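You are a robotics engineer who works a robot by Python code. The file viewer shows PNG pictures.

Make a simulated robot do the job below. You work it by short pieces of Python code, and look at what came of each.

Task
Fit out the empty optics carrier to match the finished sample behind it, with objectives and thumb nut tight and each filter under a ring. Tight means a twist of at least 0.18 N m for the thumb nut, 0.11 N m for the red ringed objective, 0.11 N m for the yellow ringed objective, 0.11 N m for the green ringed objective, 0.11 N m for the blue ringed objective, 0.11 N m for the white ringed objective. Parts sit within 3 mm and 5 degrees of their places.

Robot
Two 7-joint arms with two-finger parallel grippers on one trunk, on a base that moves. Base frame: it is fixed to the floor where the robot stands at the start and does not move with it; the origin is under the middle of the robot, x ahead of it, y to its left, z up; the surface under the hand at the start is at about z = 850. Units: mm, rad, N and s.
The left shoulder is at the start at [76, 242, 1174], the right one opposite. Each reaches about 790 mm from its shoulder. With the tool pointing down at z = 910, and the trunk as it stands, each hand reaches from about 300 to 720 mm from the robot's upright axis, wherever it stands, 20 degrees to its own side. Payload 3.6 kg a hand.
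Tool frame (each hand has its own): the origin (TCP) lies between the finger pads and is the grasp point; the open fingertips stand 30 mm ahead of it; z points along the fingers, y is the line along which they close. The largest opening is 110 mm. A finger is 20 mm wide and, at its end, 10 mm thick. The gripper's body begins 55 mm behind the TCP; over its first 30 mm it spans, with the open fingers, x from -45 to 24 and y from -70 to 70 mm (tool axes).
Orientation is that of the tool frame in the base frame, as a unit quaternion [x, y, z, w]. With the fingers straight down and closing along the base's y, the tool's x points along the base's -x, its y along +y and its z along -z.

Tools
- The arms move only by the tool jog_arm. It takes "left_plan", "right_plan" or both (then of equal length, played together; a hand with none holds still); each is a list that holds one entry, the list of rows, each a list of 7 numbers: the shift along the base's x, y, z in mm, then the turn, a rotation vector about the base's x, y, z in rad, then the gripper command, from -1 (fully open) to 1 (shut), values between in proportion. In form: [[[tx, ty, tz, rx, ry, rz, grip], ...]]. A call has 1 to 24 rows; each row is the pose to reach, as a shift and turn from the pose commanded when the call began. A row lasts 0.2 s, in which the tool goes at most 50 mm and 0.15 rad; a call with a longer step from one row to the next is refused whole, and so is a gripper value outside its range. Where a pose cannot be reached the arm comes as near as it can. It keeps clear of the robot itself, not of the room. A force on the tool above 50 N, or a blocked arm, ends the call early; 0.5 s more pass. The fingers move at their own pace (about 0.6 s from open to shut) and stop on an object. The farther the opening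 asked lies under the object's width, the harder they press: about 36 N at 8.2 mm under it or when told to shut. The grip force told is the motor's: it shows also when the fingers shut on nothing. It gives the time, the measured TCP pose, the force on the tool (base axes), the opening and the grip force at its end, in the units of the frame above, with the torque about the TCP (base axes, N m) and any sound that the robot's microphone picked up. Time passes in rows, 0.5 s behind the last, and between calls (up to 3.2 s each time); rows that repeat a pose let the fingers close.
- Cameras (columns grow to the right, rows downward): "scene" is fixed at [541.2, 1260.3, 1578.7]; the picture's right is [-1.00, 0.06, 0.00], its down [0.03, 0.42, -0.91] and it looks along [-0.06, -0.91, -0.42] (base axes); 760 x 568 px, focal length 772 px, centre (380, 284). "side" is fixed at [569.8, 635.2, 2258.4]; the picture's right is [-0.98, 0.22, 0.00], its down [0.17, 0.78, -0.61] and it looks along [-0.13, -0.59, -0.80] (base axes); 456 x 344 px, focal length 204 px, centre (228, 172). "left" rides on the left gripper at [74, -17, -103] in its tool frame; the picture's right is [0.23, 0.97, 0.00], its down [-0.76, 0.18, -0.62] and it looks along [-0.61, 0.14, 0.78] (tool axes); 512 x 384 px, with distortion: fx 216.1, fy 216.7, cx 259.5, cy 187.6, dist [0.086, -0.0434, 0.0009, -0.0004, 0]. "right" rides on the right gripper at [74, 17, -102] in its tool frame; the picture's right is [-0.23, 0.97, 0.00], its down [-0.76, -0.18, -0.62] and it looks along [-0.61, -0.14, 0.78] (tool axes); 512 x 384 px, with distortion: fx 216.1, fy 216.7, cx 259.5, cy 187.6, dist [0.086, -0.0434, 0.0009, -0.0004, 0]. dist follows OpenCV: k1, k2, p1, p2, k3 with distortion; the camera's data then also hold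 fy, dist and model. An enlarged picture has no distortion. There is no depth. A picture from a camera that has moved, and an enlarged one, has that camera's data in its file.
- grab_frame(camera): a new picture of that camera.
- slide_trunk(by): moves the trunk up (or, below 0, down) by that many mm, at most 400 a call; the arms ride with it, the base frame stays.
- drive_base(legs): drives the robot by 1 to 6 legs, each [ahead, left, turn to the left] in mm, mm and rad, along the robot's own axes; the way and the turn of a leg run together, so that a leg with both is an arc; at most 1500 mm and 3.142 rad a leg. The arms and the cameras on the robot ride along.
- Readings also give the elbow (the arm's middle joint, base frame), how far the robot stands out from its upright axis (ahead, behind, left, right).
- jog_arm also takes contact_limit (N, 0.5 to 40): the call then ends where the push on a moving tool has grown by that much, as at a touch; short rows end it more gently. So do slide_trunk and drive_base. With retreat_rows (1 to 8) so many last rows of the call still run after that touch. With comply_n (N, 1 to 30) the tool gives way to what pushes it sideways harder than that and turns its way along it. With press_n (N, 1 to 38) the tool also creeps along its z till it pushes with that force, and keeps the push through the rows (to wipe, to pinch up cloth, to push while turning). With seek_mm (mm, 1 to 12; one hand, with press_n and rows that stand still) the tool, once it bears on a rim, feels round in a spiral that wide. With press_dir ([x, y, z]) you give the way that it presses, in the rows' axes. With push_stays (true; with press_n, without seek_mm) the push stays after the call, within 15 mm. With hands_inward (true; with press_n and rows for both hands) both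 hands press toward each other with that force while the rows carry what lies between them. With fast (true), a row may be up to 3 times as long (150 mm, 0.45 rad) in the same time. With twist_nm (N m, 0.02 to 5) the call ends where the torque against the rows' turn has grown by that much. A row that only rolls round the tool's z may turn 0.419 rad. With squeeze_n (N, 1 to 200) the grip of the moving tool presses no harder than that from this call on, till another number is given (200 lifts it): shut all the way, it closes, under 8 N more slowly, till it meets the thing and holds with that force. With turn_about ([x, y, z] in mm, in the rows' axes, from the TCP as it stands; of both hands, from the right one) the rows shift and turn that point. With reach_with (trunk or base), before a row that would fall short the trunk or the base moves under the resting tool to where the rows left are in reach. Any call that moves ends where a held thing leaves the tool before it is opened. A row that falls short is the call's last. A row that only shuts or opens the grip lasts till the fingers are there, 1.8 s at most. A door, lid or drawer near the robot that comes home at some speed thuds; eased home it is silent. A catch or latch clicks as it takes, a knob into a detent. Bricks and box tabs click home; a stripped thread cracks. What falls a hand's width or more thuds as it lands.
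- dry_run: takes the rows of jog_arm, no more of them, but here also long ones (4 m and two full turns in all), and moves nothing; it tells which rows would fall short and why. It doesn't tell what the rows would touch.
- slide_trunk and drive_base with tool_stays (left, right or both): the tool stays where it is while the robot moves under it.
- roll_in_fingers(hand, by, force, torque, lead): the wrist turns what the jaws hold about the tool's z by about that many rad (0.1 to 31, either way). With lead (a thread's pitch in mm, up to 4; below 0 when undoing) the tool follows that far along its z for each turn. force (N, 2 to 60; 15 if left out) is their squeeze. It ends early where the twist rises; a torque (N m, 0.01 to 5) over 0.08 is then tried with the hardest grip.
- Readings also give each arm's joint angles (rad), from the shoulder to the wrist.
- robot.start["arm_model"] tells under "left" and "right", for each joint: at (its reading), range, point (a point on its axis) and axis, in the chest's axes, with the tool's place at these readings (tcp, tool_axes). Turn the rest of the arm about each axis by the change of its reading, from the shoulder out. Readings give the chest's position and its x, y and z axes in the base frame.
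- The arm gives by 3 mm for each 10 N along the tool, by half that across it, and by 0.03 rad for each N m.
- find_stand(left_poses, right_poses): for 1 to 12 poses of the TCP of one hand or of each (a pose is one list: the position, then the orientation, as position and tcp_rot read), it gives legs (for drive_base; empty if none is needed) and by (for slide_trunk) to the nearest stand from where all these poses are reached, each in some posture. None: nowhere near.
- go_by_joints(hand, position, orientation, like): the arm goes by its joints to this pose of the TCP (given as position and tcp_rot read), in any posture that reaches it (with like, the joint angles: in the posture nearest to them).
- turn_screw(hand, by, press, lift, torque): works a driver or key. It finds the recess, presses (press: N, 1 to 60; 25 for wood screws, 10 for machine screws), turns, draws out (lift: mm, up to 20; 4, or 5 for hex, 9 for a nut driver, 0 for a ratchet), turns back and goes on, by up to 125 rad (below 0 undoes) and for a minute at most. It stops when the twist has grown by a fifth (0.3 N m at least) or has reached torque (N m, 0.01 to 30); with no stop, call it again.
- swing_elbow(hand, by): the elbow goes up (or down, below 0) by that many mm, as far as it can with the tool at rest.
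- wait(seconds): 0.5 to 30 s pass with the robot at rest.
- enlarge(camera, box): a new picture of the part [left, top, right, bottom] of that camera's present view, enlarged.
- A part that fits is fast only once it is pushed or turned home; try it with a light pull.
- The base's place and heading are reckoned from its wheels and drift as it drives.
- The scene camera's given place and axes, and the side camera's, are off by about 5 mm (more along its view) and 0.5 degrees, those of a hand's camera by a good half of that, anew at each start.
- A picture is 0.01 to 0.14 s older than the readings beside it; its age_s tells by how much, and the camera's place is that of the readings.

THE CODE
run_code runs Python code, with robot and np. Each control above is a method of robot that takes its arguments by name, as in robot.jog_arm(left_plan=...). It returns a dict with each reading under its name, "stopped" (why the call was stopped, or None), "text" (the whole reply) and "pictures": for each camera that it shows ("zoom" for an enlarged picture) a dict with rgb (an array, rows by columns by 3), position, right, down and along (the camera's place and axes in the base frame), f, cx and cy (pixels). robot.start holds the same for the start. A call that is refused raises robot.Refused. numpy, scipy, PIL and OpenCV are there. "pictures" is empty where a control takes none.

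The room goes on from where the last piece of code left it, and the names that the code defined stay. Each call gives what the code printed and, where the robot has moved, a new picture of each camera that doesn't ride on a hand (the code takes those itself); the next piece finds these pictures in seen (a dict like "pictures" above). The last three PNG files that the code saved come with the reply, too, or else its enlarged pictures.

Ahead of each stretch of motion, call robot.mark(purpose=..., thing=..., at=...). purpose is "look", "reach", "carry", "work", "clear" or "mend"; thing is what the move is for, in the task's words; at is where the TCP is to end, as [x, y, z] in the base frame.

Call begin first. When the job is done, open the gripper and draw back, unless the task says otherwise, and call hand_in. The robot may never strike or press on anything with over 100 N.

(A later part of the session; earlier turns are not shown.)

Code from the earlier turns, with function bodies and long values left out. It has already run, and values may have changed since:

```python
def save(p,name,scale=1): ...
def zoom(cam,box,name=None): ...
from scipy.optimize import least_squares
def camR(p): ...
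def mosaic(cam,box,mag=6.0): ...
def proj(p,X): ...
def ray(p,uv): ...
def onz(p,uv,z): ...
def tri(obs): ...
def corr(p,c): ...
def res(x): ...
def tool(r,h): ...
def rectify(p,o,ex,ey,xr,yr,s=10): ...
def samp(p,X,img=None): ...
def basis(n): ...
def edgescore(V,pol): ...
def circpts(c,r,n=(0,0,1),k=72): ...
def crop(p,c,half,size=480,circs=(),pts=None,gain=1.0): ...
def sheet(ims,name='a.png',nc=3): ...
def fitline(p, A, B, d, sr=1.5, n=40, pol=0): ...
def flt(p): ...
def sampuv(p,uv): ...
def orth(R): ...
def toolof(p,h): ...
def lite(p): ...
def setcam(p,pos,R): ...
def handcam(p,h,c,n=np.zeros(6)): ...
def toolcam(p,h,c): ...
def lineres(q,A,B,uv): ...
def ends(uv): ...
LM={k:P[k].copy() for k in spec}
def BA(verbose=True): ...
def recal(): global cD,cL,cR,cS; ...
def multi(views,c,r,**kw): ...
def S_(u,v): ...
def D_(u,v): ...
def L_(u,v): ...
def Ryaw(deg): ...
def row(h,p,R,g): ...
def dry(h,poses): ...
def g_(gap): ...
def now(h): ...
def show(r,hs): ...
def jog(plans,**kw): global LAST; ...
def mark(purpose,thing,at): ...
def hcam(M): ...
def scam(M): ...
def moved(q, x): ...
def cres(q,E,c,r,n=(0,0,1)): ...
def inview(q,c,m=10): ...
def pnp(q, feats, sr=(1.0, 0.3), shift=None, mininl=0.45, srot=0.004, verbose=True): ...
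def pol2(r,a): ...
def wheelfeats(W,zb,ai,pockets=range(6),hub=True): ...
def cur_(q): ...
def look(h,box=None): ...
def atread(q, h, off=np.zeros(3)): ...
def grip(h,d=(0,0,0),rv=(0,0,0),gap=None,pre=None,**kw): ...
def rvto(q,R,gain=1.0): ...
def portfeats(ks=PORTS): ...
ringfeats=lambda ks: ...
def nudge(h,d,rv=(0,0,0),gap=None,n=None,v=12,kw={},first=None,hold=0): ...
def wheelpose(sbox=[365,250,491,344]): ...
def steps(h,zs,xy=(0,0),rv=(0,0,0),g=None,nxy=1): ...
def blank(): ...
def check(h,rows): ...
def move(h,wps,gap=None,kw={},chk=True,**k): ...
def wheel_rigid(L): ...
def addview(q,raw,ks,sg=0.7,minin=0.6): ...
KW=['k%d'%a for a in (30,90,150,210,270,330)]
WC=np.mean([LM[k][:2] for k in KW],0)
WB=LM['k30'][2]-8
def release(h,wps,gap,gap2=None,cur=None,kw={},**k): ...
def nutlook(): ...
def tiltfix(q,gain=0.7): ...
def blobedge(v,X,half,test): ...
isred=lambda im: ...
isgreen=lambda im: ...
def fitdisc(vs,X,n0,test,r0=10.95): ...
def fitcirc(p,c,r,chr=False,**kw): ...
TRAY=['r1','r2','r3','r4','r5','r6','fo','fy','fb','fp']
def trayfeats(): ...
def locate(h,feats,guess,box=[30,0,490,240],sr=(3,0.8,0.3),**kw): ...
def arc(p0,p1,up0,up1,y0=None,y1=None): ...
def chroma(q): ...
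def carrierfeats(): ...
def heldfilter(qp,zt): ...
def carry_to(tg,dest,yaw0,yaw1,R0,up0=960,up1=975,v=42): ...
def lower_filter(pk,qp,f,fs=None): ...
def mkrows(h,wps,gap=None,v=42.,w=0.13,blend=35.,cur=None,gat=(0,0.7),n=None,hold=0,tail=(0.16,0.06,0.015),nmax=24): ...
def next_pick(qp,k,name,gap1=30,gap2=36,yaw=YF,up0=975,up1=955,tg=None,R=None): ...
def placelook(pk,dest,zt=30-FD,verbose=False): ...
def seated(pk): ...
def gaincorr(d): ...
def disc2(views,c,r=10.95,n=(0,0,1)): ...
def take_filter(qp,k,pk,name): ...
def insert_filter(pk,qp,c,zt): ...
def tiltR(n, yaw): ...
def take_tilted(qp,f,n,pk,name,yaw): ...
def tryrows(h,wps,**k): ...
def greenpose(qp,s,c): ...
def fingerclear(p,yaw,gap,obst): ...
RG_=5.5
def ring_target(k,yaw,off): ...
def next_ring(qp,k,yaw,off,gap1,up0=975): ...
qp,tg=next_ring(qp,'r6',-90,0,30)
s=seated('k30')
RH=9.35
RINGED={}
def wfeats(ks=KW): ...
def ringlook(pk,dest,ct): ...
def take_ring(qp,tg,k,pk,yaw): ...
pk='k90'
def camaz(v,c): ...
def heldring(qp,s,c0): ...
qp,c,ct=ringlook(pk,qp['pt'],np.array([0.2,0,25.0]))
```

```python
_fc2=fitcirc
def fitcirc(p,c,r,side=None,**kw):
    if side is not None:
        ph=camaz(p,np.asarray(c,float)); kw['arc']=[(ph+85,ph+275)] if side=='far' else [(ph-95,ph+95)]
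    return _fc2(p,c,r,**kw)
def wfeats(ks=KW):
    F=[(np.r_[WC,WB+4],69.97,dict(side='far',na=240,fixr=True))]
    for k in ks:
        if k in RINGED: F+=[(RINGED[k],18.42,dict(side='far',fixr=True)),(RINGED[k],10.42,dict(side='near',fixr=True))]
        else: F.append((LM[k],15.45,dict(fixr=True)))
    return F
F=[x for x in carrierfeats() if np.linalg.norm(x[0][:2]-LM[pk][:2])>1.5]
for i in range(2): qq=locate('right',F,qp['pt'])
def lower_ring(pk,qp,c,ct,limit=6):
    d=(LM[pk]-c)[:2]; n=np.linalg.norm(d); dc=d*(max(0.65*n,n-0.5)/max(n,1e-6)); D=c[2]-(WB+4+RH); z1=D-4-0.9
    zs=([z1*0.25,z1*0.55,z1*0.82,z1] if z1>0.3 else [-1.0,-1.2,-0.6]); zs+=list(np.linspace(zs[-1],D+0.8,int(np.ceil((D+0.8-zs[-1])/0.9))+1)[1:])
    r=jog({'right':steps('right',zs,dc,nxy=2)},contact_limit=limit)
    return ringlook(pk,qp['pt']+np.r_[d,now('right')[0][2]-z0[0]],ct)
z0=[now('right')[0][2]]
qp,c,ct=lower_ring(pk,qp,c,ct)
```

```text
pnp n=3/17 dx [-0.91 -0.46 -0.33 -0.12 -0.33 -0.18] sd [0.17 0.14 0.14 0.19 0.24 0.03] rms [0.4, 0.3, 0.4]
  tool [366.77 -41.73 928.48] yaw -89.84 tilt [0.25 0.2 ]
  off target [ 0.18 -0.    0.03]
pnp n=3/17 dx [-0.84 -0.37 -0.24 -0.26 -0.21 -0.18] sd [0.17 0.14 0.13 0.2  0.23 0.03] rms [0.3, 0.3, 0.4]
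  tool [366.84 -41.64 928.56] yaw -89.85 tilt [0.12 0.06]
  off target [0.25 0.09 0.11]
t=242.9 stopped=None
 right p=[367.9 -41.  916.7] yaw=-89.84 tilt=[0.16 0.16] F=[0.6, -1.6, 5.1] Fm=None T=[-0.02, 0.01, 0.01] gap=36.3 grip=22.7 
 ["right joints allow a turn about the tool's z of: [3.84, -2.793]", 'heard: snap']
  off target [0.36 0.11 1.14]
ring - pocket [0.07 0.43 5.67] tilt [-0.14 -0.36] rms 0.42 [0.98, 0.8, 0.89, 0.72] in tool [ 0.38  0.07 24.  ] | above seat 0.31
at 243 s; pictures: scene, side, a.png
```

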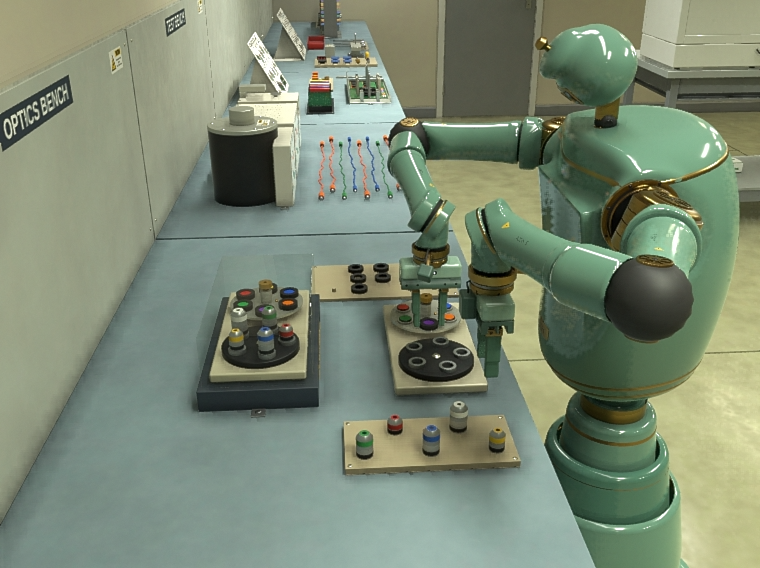

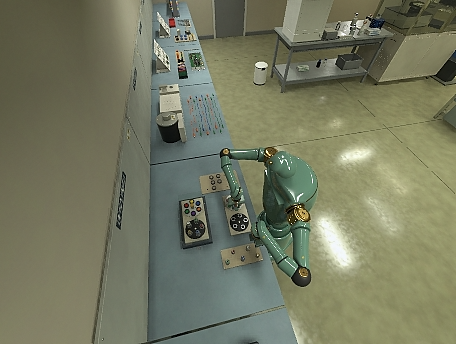

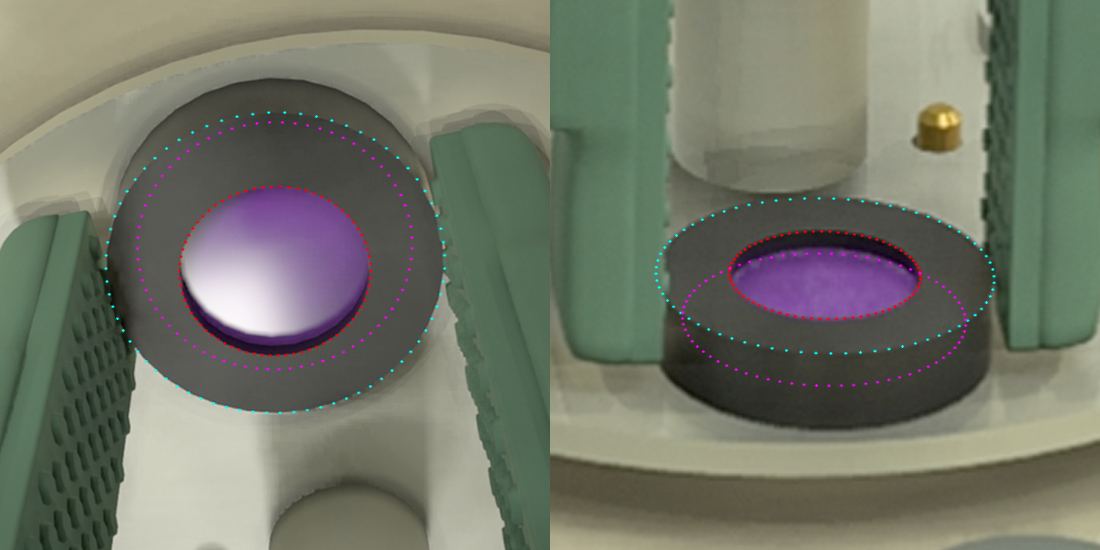

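```python
mark('work','ring',qp['pt'])
r=jog({'right':steps('right',[-0.6,-1.2,-1.8,-2.2,-2.2,-2.2])},contact_limit=9)
qp,c,ct=ringlook(pk,qp['pt']+[0,0,0.5],ct)
```

```text
t=244.3 stopped=None
 right p=[368.  -41.  916.8] yaw=-89.84 tilt=[-0.    0.16] F=[-0.9, -0.6, -2.2] Fm=[-1.58, -0.41, -1.4] T=[0.0, 0.02, -0.04] gap=36.3 grip=22.6 
 ["right joints allow a turn about the tool's z of: [3.84, -2.793]"]
  off target [ 0.1   0.01 -0.49]
ring - pocket [0.1  0.43 5.69] tilt [-0.01 -0.33] rms 0.40 [0.98, 0.76, 0.92, 0.72] in tool [ 0.38  0.06 24.  ] | above seat 0.32
at 244 s; pictures: scene, side, a.png
```

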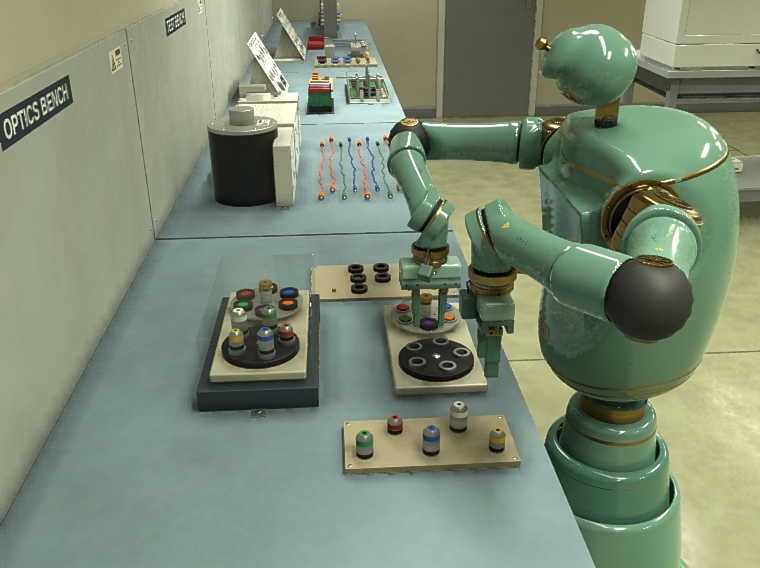

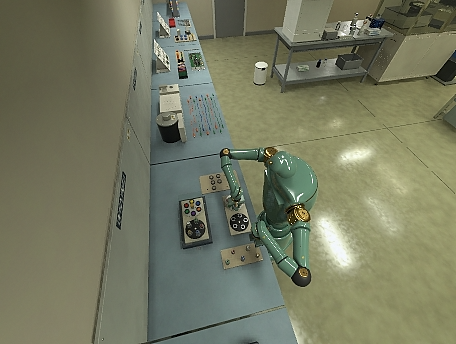

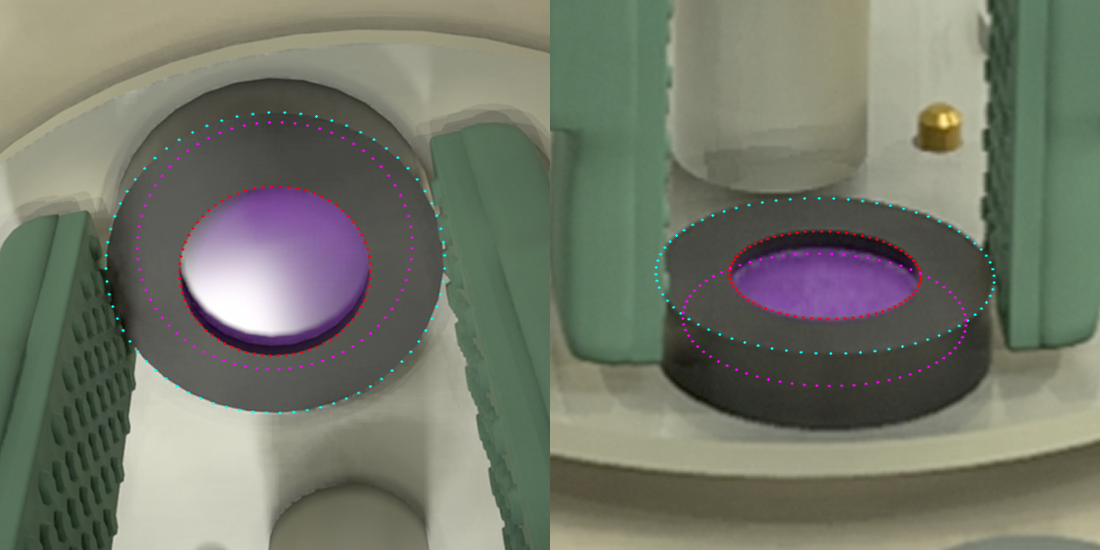

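```python
def ringseated(pk):
    s=scam(mosaic('scene',[365,255,491,349])); c0=np.r_[LM[pk][:2],893.65]
    a=fitcirc(s,c0,10.32,sr=1.5,dr=0,freen=False); b=fitcirc(s,c0,18.4,sr=1.5,dr=0,freen=True)
    print('ring seated?',pk,a['c']-c0,b['c']-c0,'tilt',np.degrees(b['n'][:2]),round(a['inl'],2),round(b['inl'],2)); save(s,'s.png')
    c=(a['c']+b['c'])/2
    RINGED[pk]=np.r_[c[0],c0[1]+0.5*(c[1]-c0[1]),893.65] if np.linalg.norm(c-c0)<0.7 else c0
qp,tg=next_ring(qp,'r5',-30,0,42); ringseated('k90')
pk='k330'; qp,c,ct=take_ring(qp,tg,'r5',pk,-30)
```

```text
clearance 3.9
t=248.1 stopped=None
 right p=[ 490.8 -265.   893.1] yaw=-30.02 tilt=[0.53 0.21] F=[-0.3, 0.2, 0.6] Fm=None T=[0.01, 0.02, 0.01] gap=43.4 grip=0.0 
 ["right joints allow a turn about the tool's z of: [5.585, -0.873]"]
pnp n=10/14 dx [-2.42  0.37 -0.78  0.14 -0.1  -0.1 ] sd [0.03 0.03 0.05 0.03 0.03 0.02] rms [0.4, 0.4, 0.5, 0.3, 0.5, 0.4, 0.3, 0.4, 0.4, 0.4]
  tool [ 490.6  -265.92  893.48] yaw -29.96 tilt [0.48 0.27]
  off target [-1.04  0.38  1.15]
ring seated? k90 [ 0.01 -0.13  0.  ] [ 0.01 -0.17  0.  ] tilt [-0.03  0.07] 0.88 0.93
t=248.8 stopped=None
 right p=[ 491.1 -264.7  892.1] yaw=-30.02 tilt=[0.53 0.21] F=[0.0, 0.6, 0.8] Fm=None T=[-0.04, 0.02, 0.01] gap=34.9 grip=20.3 
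 ["right joints allow a turn about the tool's z of: [5.585, -0.873]"]
t=251.7 stopped=None
 right p=[ 411.2 -114.3  926.9] yaw=-29.80 tilt=[0.14 0.08] F=[-0.1, 0.1, 1.0] Fm=None T=[0.01, 0.0, 0.01] gap=35.1 grip=21.8 
 ["right joints allow a turn about the tool's z of: [5.061, -1.396]"]
  off target [ 0.74 -0.43  0.44]
ring - pocket [ 0.15 -0.05 14.92] tilt [0.19 0.15] rms 0.40 [0.91, 0.98, 0.53, 0.53] in tool [ 0.91 -0.03 24.96] | above seat 9.57
at 252 s; pictures: scene, side, s.png, a.png
```

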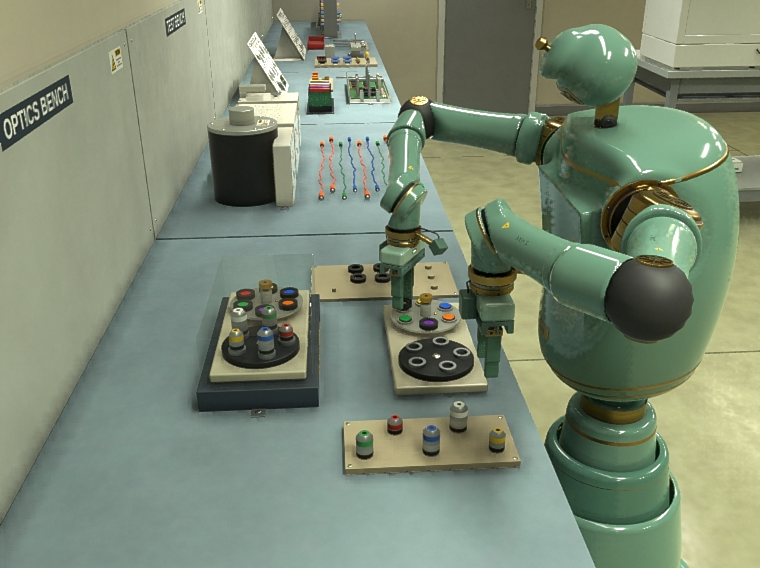

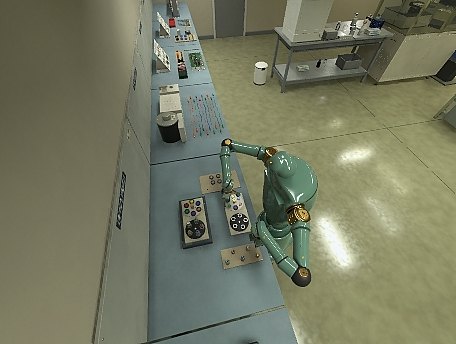

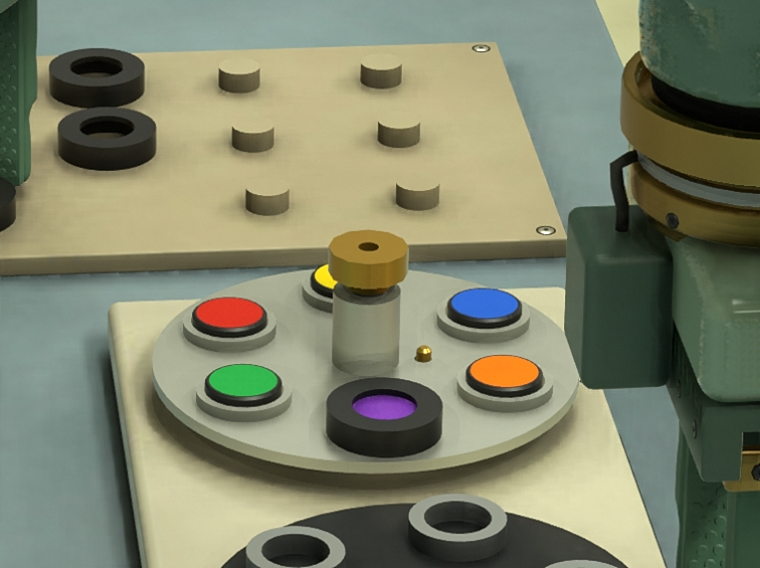

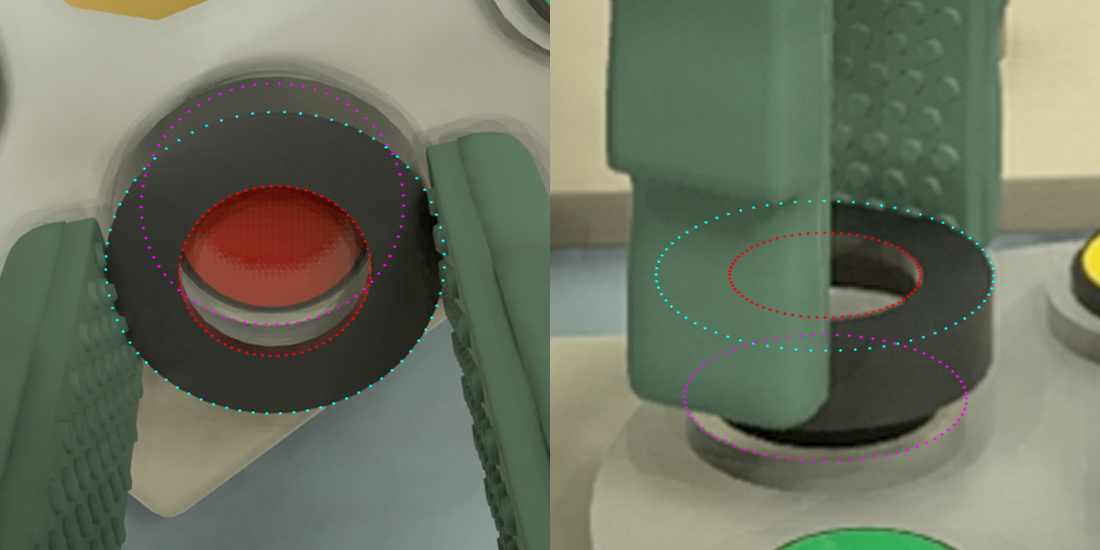

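```python
def press_ring(pk,qp,c,ct):
    d=(LM[pk]-c)[:2]; n=np.linalg.norm(d); dc=d*(max(0.65*n,n-0.5)/max(n,1e-6)); D=c[2]-(WB+4+RH); z1=D-4-0.9; z0=now('right')[0][2]
    zs=([z1*0.25,z1*0.55,z1*0.82,z1] if z1>0.3 else [-1.0,-1.2,-0.6]); zs+=list(np.linspace(zs[-1],D+1.5,int(np.ceil((D+1.5-zs[-1])/0.9))+1)[1:])
    r=jog({'right':steps('right',zs,dc,nxy=2)},contact_limit=9); snap='snap' in r['text']; Fz=r['right_wrist_force'][2]
    qp,c,ct=ringlook(pk,qp['pt']+np.r_[d,now('right')[0][2]-z0],ct)
    return qp,c,ct,snap,Fz
def pull_ring(pk,qp,c,ct,Fz):
    mark('work','ring',qp['pt']); up=(max(Fz,0)+2.8)*0.32; z=c[2]
    r=jog({'right':steps('right',[-up*0.35,-up*0.7,-up,-up,-up])},contact_limit=max(Fz,0)+5)
    qp,c,ct=ringlook(pk,qp['pt'],ct); ok=c[2]-z<0.35 and c[2]-(WB+4+RH)<0.8 and r['right_mean force'][2]<-0.9
    print('HOLDS' if ok else 'CHECK'); return qp,c,ct,ok
qp,c,ct,snap,Fz=press_ring(pk,qp,c,ct)
ok=False
if snap: qp,c,ct,ok=pull_ring(pk,qp,c,ct,Fz)
```

```text
t=254.2 stopped=None
 right p=[ 410.6 -115.1  918.6] yaw=-30.02 tilt=[0.39 0.13] F=[1.7, -2.0, 3.7] Fm=None T=[0.02, -0.09, -0.02] gap=35.1 grip=21.4 
 ["right joints allow a turn about the tool's z of: [5.061, -1.571]", 'heard: snap']
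  off target [-0.1   0.03 -0.99]
ring - pocket [0.02 0.02 5.57] tilt [-0.06  0.17] rms 0.48 [1.0, 0.96, 0.56, 0.53] in tool [ 0.86 -0.03 25.02] | above seat 0.22
t=255.4 stopped=None
 right p=[ 410.6 -115.1  918.6] yaw=-29.91 tilt=[0.39 0.13] F=[2.6, -3.0, -0.7] Fm=[1.64, -2.65, -0.68] T=[0.0, -0.15, 0.0] gap=35.1 grip=21.6 
 ["right joints allow a turn about the tool's z of: [5.061, -1.571]"]
  off target [-0.    0.04  0.  ]
ring - pocket [0.   0.03 5.6 ] tilt [-0.09  0.12] rms 0.36 [1.0, 0.98, 0.23, 0.53] in tool [ 0.86 -0.05 24.98] | above seat 0.26
CHECK
at 255 s; pictures: scene, side, a.png
```

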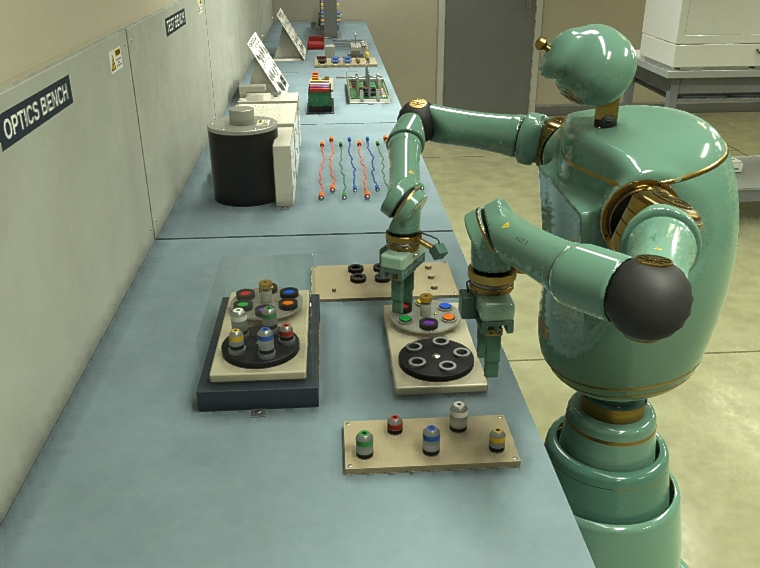

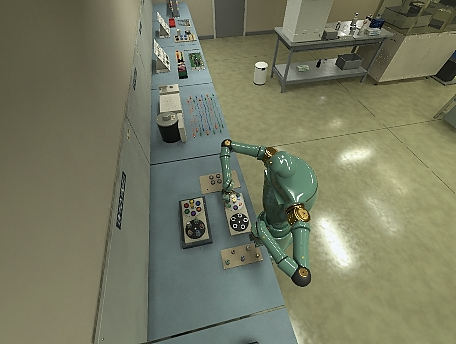

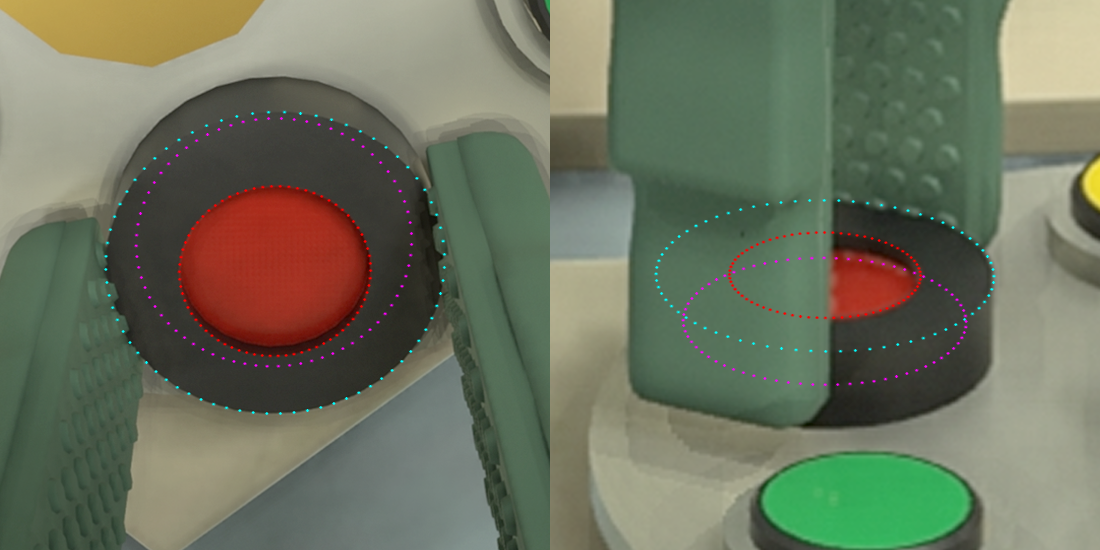

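```python
def pull_ring(pk,qp,c,ct,Fz):
    mark('work','ring',qp['pt']); up=(Fz+4.0)*0.38; z=c[2]
    r=jog({'right':steps('right',[-up*0.35,-up*0.7,-up,-up,-up])},contact_limit=Fz+6.5)
    qp,c,ct=ringlook(pk,qp['pt'],ct); Fm=(r.get('right_mean force') or r['right_wrist_force'])[2]
    ok=c[2]-z<0.35 and c[2]-(WB+4+RH)<0.8 and (Fm<-1.3 or r['stopped'] is not None)
    print('HOLDS' if ok else 'CHECK'); return qp,c,ct,ok
qp,c,ct,ok=pull_ring(pk,qp,c,ct,-0.7)
if ok:
    qp,tg=next_ring(qp,'r4',-135,0,42); ringseated('k330')
    pk='k210'; qp,c,ct=take_ring(qp,tg,'r4',pk,-150)
```

```text
t=256.6 stopped=None
 right p=[ 410.7 -115.1  918.6] yaw=-29.91 tilt=[0.28 0.16] F=[1.0, -1.2, -4.5] Fm=[1.26, -0.12, -5.13] T=[-0.01, -0.07, 0.02] gap=35.1 grip=21.1 
 ["right joints allow a turn about the tool's z of: [5.061, -1.396]"]
  off target [ 0.02 -0.05  0.  ]
ring - pocket [-0.06  0.06  5.75] tilt [-0.05 -0.13] rms 0.26 [1.0, 0.98, 0.51, 0.49] in tool [ 0.94 -0.03 24.85] | above seat 0.40
HOLDS
clearance 9.9
t=262.4 stopped=None
 right p=[ 435.7 -318.3  893. ] yaw=-135.08 tilt=[-0.03  0.36] F=[-0.1, -0.1, 0.1] Fm=None T=[-0.01, 0.02, -0.02] gap=44.0 grip=0.1 
 ["right joints allow a turn about the tool's z of: [3.491, -2.793]"]
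pnp n=7/12 dx [ 0.77  0.23  0.91 -0.09 -0.09 -0.03] sd [0.03 0.03 0.04 0.07 0.05 0.01] rms [0.5, 0.3, 0.6, 0.3, 0.5, 0.3, 0.4]
  tool [ 436.04 -319.99  894.04] yaw -135.08 tilt [-0.01  0.45]
  off target [-0.5  -0.22  1.72]
ring seated? k330 [-0.03 -0.24  0.  ] [-0.03 -0.29  0.  ] tilt [0.04 0.01] 0.99 0.92
t=263.1 stopped=None
 right p=[ 436.9 -318.3  892.3] yaw=-135.08 tilt=[-0.03  0.36] F=[-0.9, -0.9, 0.4] Fm=None T=[0.01, 0.04, 0.05] gap=36.2 grip=23.1 
 ["right joints allow a turn about the tool's z of: [3.491, -2.793]"]
t=265.9 stopped=None
 right p=[ 325.3 -113.6  928.6] yaw=-149.87 tilt=[-0.19 -0.17] F=[0.3, -0.9, -0.2] Fm=None T=[0.0, 0.01, 0.02] gap=36.2 grip=23.4 
 ["right joints allow a turn about the tool's z of: [2.793, -4.014]"]
  off target [0.39 0.28 1.06]
ring - pocket [ 0.5   0.27 15.73] tilt [0.29 0.64] rms 0.39 [0.91, 0.96, 0.64, 0.58] in tool [ 0.1   0.05 24.79] | above seat 10.37
at 266 s; pictures: scene, side, s.png, a.png
```

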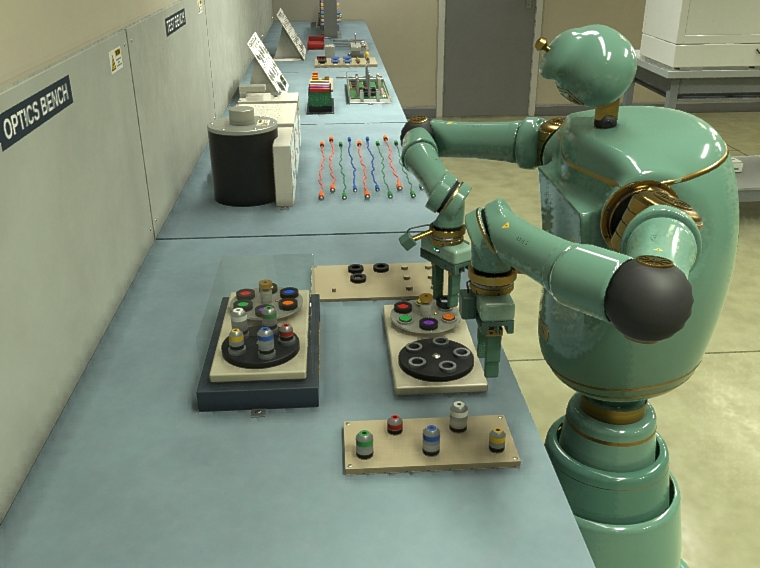

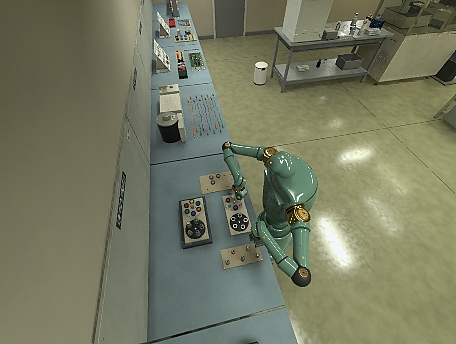

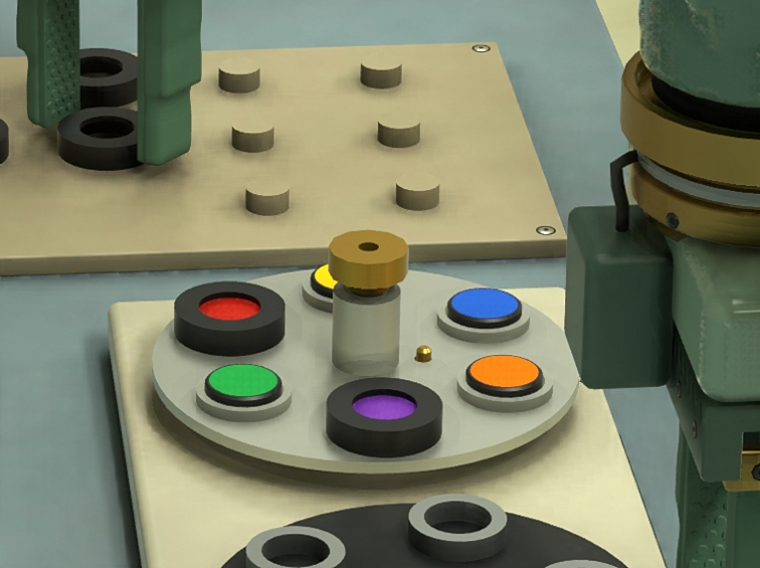

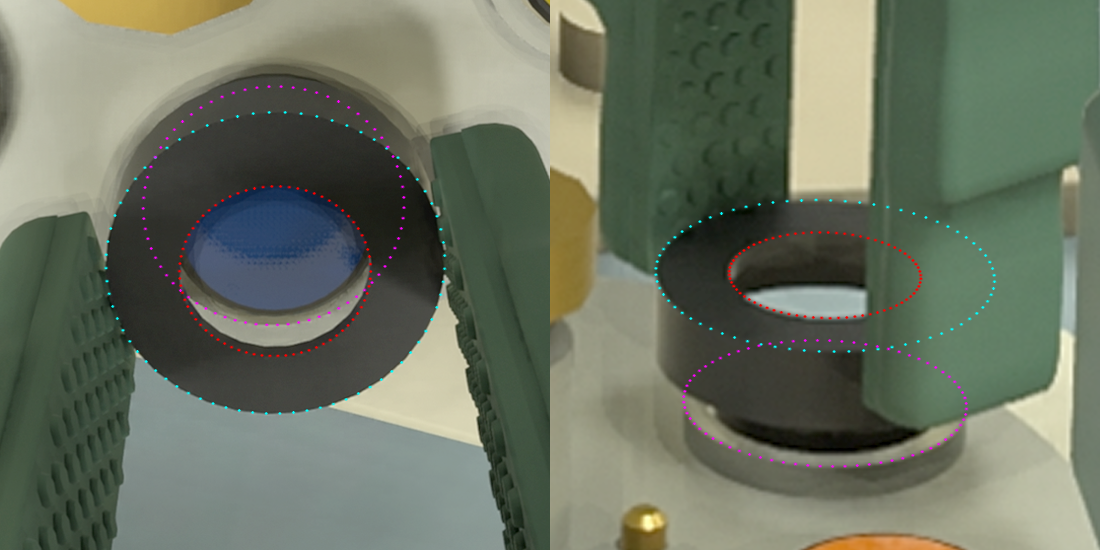

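```python
qp,c,ct,snap,Fz=press_ring(pk,qp,c,ct); ok=False
if snap: qp,c,ct,ok=pull_ring(pk,qp,c,ct,Fz)
if ok:
    obst=[(LM[k],18.45) for k in ('k90','k330')]
    print('clear at k30',fingerclear(LM['k30']+Ryaw(-150)[:,0]*4.5,-150,42,obst))
    qp,tg=next_ring(qp,'r3',-140,-4.5,42); ringseated('k210')
    pk='k30'; qp,c,ct=take_ring(qp,tg,'r3',pk,-150)
```

```text
t=268.5 stopped=None
 right p=[ 326.2 -114.8  918.2] yaw=-149.62 tilt=[-0.14  0.08] F=[-1.2, -0.3, 4.0] Fm=None T=[0.08, 0.0, -0.01] gap=36.2 grip=23.2 
 ["right joints allow a turn about the tool's z of: [2.793, -4.014]", 'heard: snap']
  off target [ 0.03 -0.04  0.26]
ring - pocket [-0.03 -0.01  5.53] tilt [0.03 0.19] rms 0.24 [0.98, 0.96, 0.78, 0.71] in tool [ 0.05  0.05 24.84] | above seat 0.17
t=269.7 stopped=None
 right p=[ 326.2 -114.8  918.2] yaw=-149.62 tilt=[-0.14  0.08] F=[-1.3, -0.8, -3.2] Fm=[-1.19, -0.05, -1.55] T=[0.08, 0.06, -0.01] gap=36.2 grip=23.2 
 ["right joints allow a turn about the tool's z of: [2.793, -4.014]"]
  off target [0.02 0.01 0.01]
ring - pocket [-0.03 -0.    5.53] tilt [0.02 0.22] rms 0.33 [0.98, 0.96, 0.7, 0.62] in tool [ 0.04  0.04 24.85] | above seat 0.17
HOLDS
clear at k30 2.6190818194854124
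clearance 8.5
t=273.3 stopped=None
 right p=[ 495.3 -317.   892.2] yaw=-140.01 tilt=[0.36 0.01] F=[0.4, 0.0, 0.7] Fm=None T=[0.0, 0.0, -0.02] gap=44.2 grip=0.0 
 ["right joints allow a turn about the tool's z of: [3.84, -2.618]"]
pnp n=4/10 dx [ 0.28 -0.99 -0.3  -0.02 -0.04 -0.04] sd [0.09 0.05 0.16 0.12 0.06 0.05] rms [0.4, 0.3, 0.3, 0.4]
  tool [ 494.62 -318.29  893.08] yaw -140.01 tilt [ 0.47 -0.02]
  off target [-0.49  0.09  0.74]
ring seated? k210 [-0.05 -0.21  0.  ] [-0.07 -0.22  0.  ] tilt [0.03 0.06] 0.97 0.92
t=274.5 stopped=None
 right p=[ 494.5 -316.5  892. ] yaw=-140.01 tilt=[0.22 0.08] F=[0.1, 0.6, -0.4] Fm=[-0.08, -0.01, -0.03] T=[0.03, 0.0, 0.02] gap=35.7 grip=21.4 
 ["right joints allow a turn about the tool's z of: [3.84, -2.618]"]
t=277.7 stopped=None
 right p=[414.7 -63.6 926.9] yaw=-150.09 tilt=[-0.39  0.13] F=[-0.5, -0.5, 0.2] Fm=None T=[0.0, 0.0, -0.01] gap=35.7 grip=22.1 
 ["right joints allow a turn about the tool's z of: [2.967, -3.665]"]
  off target [ 0.88  0.31 -0.4 ]
ring - pocket [ 0.9   0.54 15.07] tilt [ 0.71 -0.08] rms 0.44 [0.89, 1.0, 0.48, 0.54] in tool [-4.08 -0.03 24.72] | above seat 9.72
at 278 s; pictures: scene, side, s.png, a.png
```

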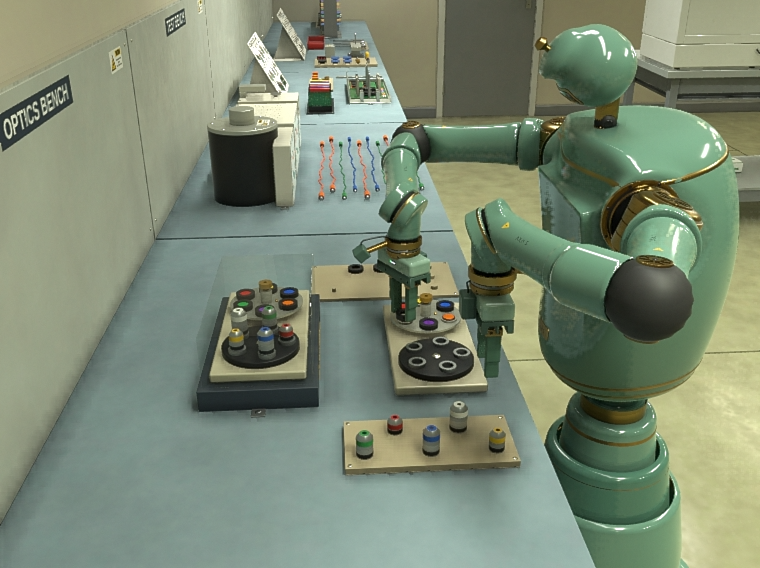

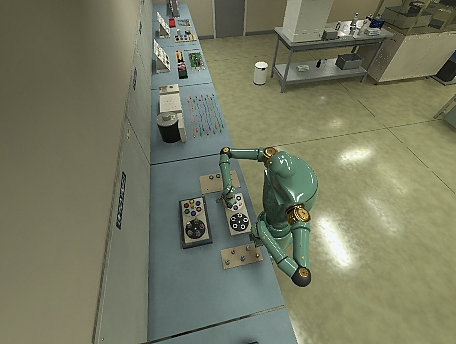

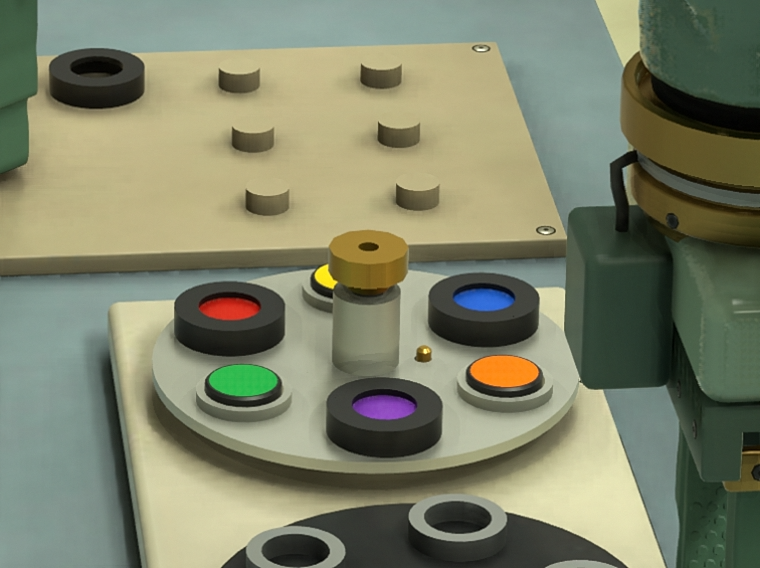

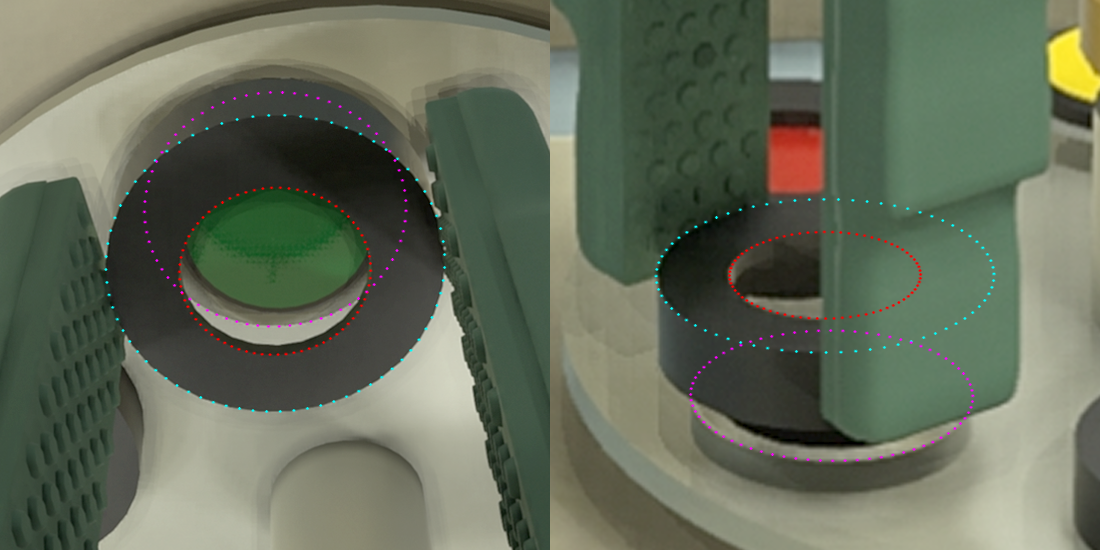

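```python
qp,c,ct,snap,Fz=press_ring(pk,qp,c,ct); ok=False
if snap: qp,c,ct,ok=pull_ring(pk,qp,c,ct,Fz)
if ok:
    qp,tg=next_ring(qp,'r1',-105,4.5,41); ringseated('k30')
    pk='k270'; qp,c,ct=take_ring(qp,tg,'r1',pk,-90)
```

```text
t=280.4 stopped=None
 right p=[414.4 -63.2 917. ] yaw=-150.09 tilt=[-0.08 -0.14] F=[-0.3, -0.7, 3.0] Fm=None T=[-0.09, -0.05, 0.0] gap=35.7 grip=22.0 
 ["right joints allow a turn about the tool's z of: [2.967, -3.665]", 'heard: snap']
  off target [-0.01  0.    0.38]
ring - pocket [ 0.04 -0.12  5.48] tilt [0.1 0. ] rms 0.34 [1.0, 1.0, 0.56, 0.66] in tool [-4.14 -0.03 24.79] | above seat 0.13
t=281.6 stopped=None
 right p=[414.3 -63.2 917. ] yaw=-150.09 tilt=[0. 0.] F=[1.6, 0.6, -2.1] Fm=[1.0, -0.19, -1.7] T=[-0.05, -0.12, 0.01] gap=35.7 grip=22.3 
 ["right joints allow a turn about the tool's z of: [2.967, -3.665]"]
  off target [-0.05  0.05  0.02]
ring - pocket [ 0.03 -0.09  5.51] tilt [-0.   -0.01] rms 0.27 [1.0, 1.0, 0.48, 0.57] in tool [-4.14 -0.03 24.77] | above seat 0.16
HOLDS
clearance 5.0
t=285.6 stopped=None
 right p=[ 493.9 -379.   893.4] yaw=-105.37 tilt=[-0.23  0.11] F=[0.7, 0.1, -0.9] Fm=None T=[0.0, 0.01, 0.0] gap=43.2 grip=0.1 
 ["right joints allow a turn about the tool's z of: [4.538, -1.92]"]
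pnp n=5/8 dx [ 0.46 -0.75 -0.55 -0.06 -0.16 -0.08] sd [0.04 0.07 0.05 0.14 0.04 0.03] rms [0.6, 0.3, 0.4, 0.3, 0.3]
  tool [ 494.53 -379.59  894.47] yaw -105.28 tilt [-0.28  0.24]
  off target [ 0.07 -0.96  2.13]
ring seated? k30 [-0.01 -0.18  0.  ] [-0.03 -0.3   0.  ] tilt [-0.04  0.24] 0.96 0.89
t=286.2 stopped=None
 right p=[ 494.6 -378.3  892.2] yaw=-105.37 tilt=[-0.23  0.11] F=[-0.2, 0.3, 0.4] Fm=None T=[-0.01, -0.01, 0.03] gap=35.2 grip=21.0 
 ["right joints allow a turn about the tool's z of: [4.538, -1.92]"]
t=289.1 stopped=None
 right p=[ 367.3 -142.   927.3] yaw=-90.00 tilt=[ 0.16 -0.16] F=[0.6, 0.1, -0.4] Fm=None T=[0.02, -0.01, 0.0] gap=35.2 grip=21.6 
 ["right joints allow a turn about the tool's z of: [4.014, -2.618]"]
  off target [ 0.05  0.79 -0.19]
ring - pocket [ 0.06  0.66 15.13] tilt [-0.35  0.37] rms 0.29 [0.96, 0.96, 0.32, 0.53] in tool [ 4.41 -0.01 24.12] | above seat 9.77
at 289 s; pictures: scene, side, s.png, a.png
```

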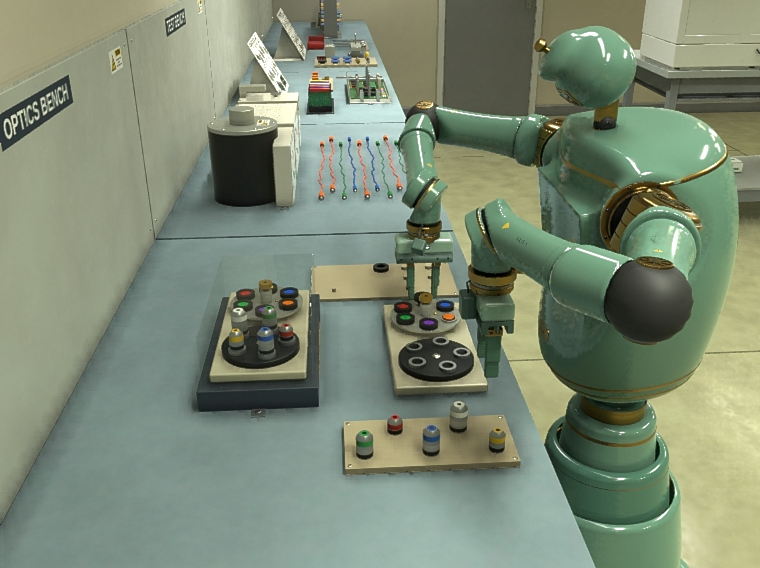

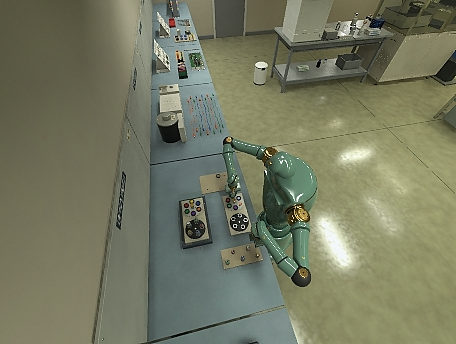

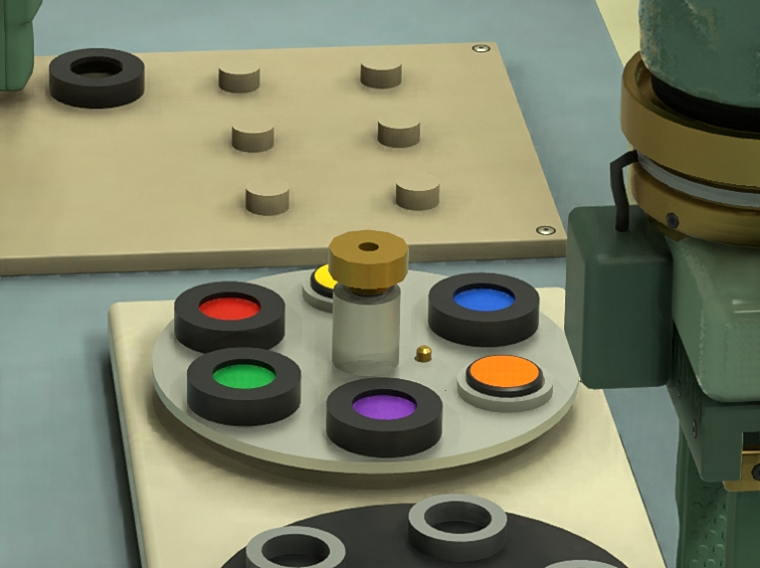

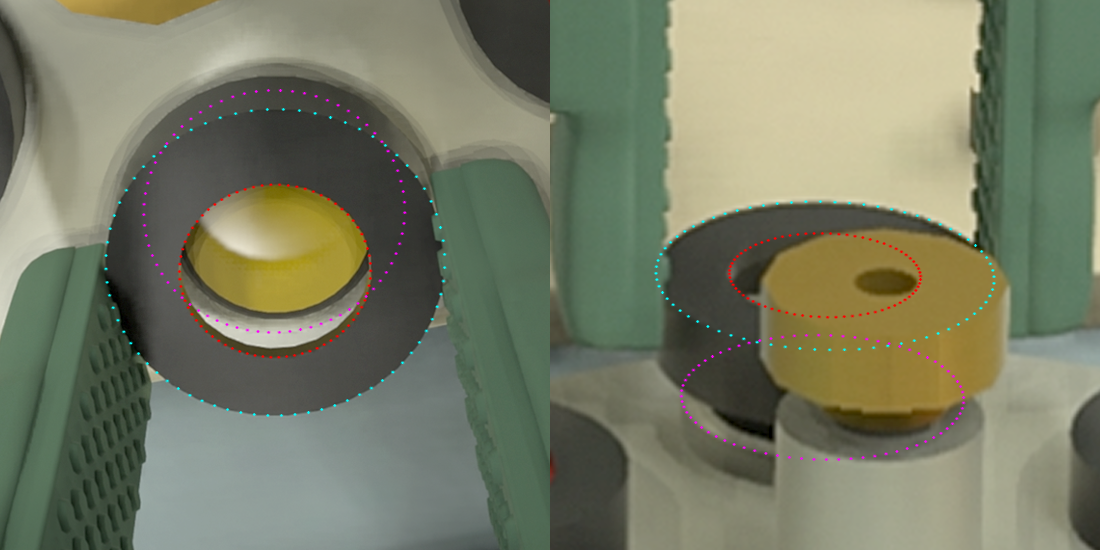

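```python
qp,c,ct,snap,Fz=press_ring(pk,qp,c,ct); ok=False
if snap: qp,c,ct,ok=pull_ring(pk,qp,c,ct,Fz)
if ok:
    qp,tg=next_ring(qp,'r2',-60,-4.5,41); ringseated('k270')
    pk='k150'; qp,c,ct=take_ring(qp,tg,'r2',pk,-30)
```

```text
t=291.8 stopped=None
 right p=[ 367.6 -144.   916. ] yaw=-90.16 tilt=[-0.   -0.16] F=[1.7, -1.3, 3.7] Fm=None T=[-0.04, 0.06, -0.02] gap=35.2 grip=21.4 
 ["right joints allow a turn about the tool's z of: [4.014, -2.793]", 'heard: snap']
  off target [-0.05 -0.02  1.68]
ring - pocket [-0.03  0.03  5.69] tilt [-0.09  0.02] rms 0.27 [0.98, 0.96, 0.38, 0.31] in tool [ 4.47  0.04 23.93] | above seat 0.33
t=293.0 stopped=None
 right p=[ 367.6 -144.   916. ] yaw=-90.16 tilt=[-0.   -0.16] F=[2.3, 1.2, -4.4] Fm=[2.12, 0.69, -4.89] T=[-0.04, 0.06, -0.05] gap=35.2 grip=22.1 
 ["right joints allow a turn about the tool's z of: [4.014, -2.618]"]
  off target [-0.01  0.01  0.01]
ring - pocket [-0.04  0.02  5.68] tilt [-0.11  0.05] rms 0.26 [0.98, 0.96, 0.23, 0.32] in tool [ 4.45  0.04 23.94] | above seat 0.32
HOLDS
clearance 99
t=297.4 stopped=None
 right p=[ 433.6 -370.9  892. ] yaw=-59.84 tilt=[0.33 0.34] F=[-0.6, 0.5, -0.3] Fm=None T=[-0.01, -0.03, 0.0] gap=44.2 grip=0.0 
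 ["right joints allow a turn about the tool's z of: [4.887, -1.222]"]
pnp n=3/6 dx [-1.22 -0.89  0.21  0.01  0.12  1.02] sd [0.04 0.11 0.22 0.19 0.06 0.04] rms [0.3, 0.3, 0.5]
  tool [ 433.42 -372.43  893.24] yaw -58.72 tilt [-0.01  0.49]
  off target [-0.97 -0.05  0.91]
ring seated? k270 [0.16 0.83 0.  ] [-0.71 -0.29 -0.  ] tilt [-0.04 -0.63] 0.26 0.51
t=298.1 stopped=None
 right p=[ 435.1 -371.2  891.7] yaw=-59.84 tilt=[0.23 0.4 ] F=[-0.8, 0.0, 0.7] Fm=None T=[0.0, 0.0, 0.01] gap=34.8 grip=17.5 
 ["right joints allow a turn about the tool's z of: [4.887, -1.222]"]
t=301.6 stopped=None
 right p=[320.6 -63.8 928.2] yaw=-31.21 tilt=[ 0.33 -0.09] F=[0.2, -0.1, 0.5] Fm=None T=[0.02, -0.01, -0.05] gap=33.9 grip=21.7 
 ["right joints allow a turn about the tool's z of: [4.712, -1.92]"]
  off target [-0.03 -0.21  0.84]
ring - pocket [ 2.66 -1.68 15.93] tilt [0.33 1.23] rms 0.39 [0.85, 0.57, 0.35, 0.55] in tool [-7.7   0.2  24.34] | above seat 10.58
at 302 s; pictures: scene, side, s.png, a.png
```

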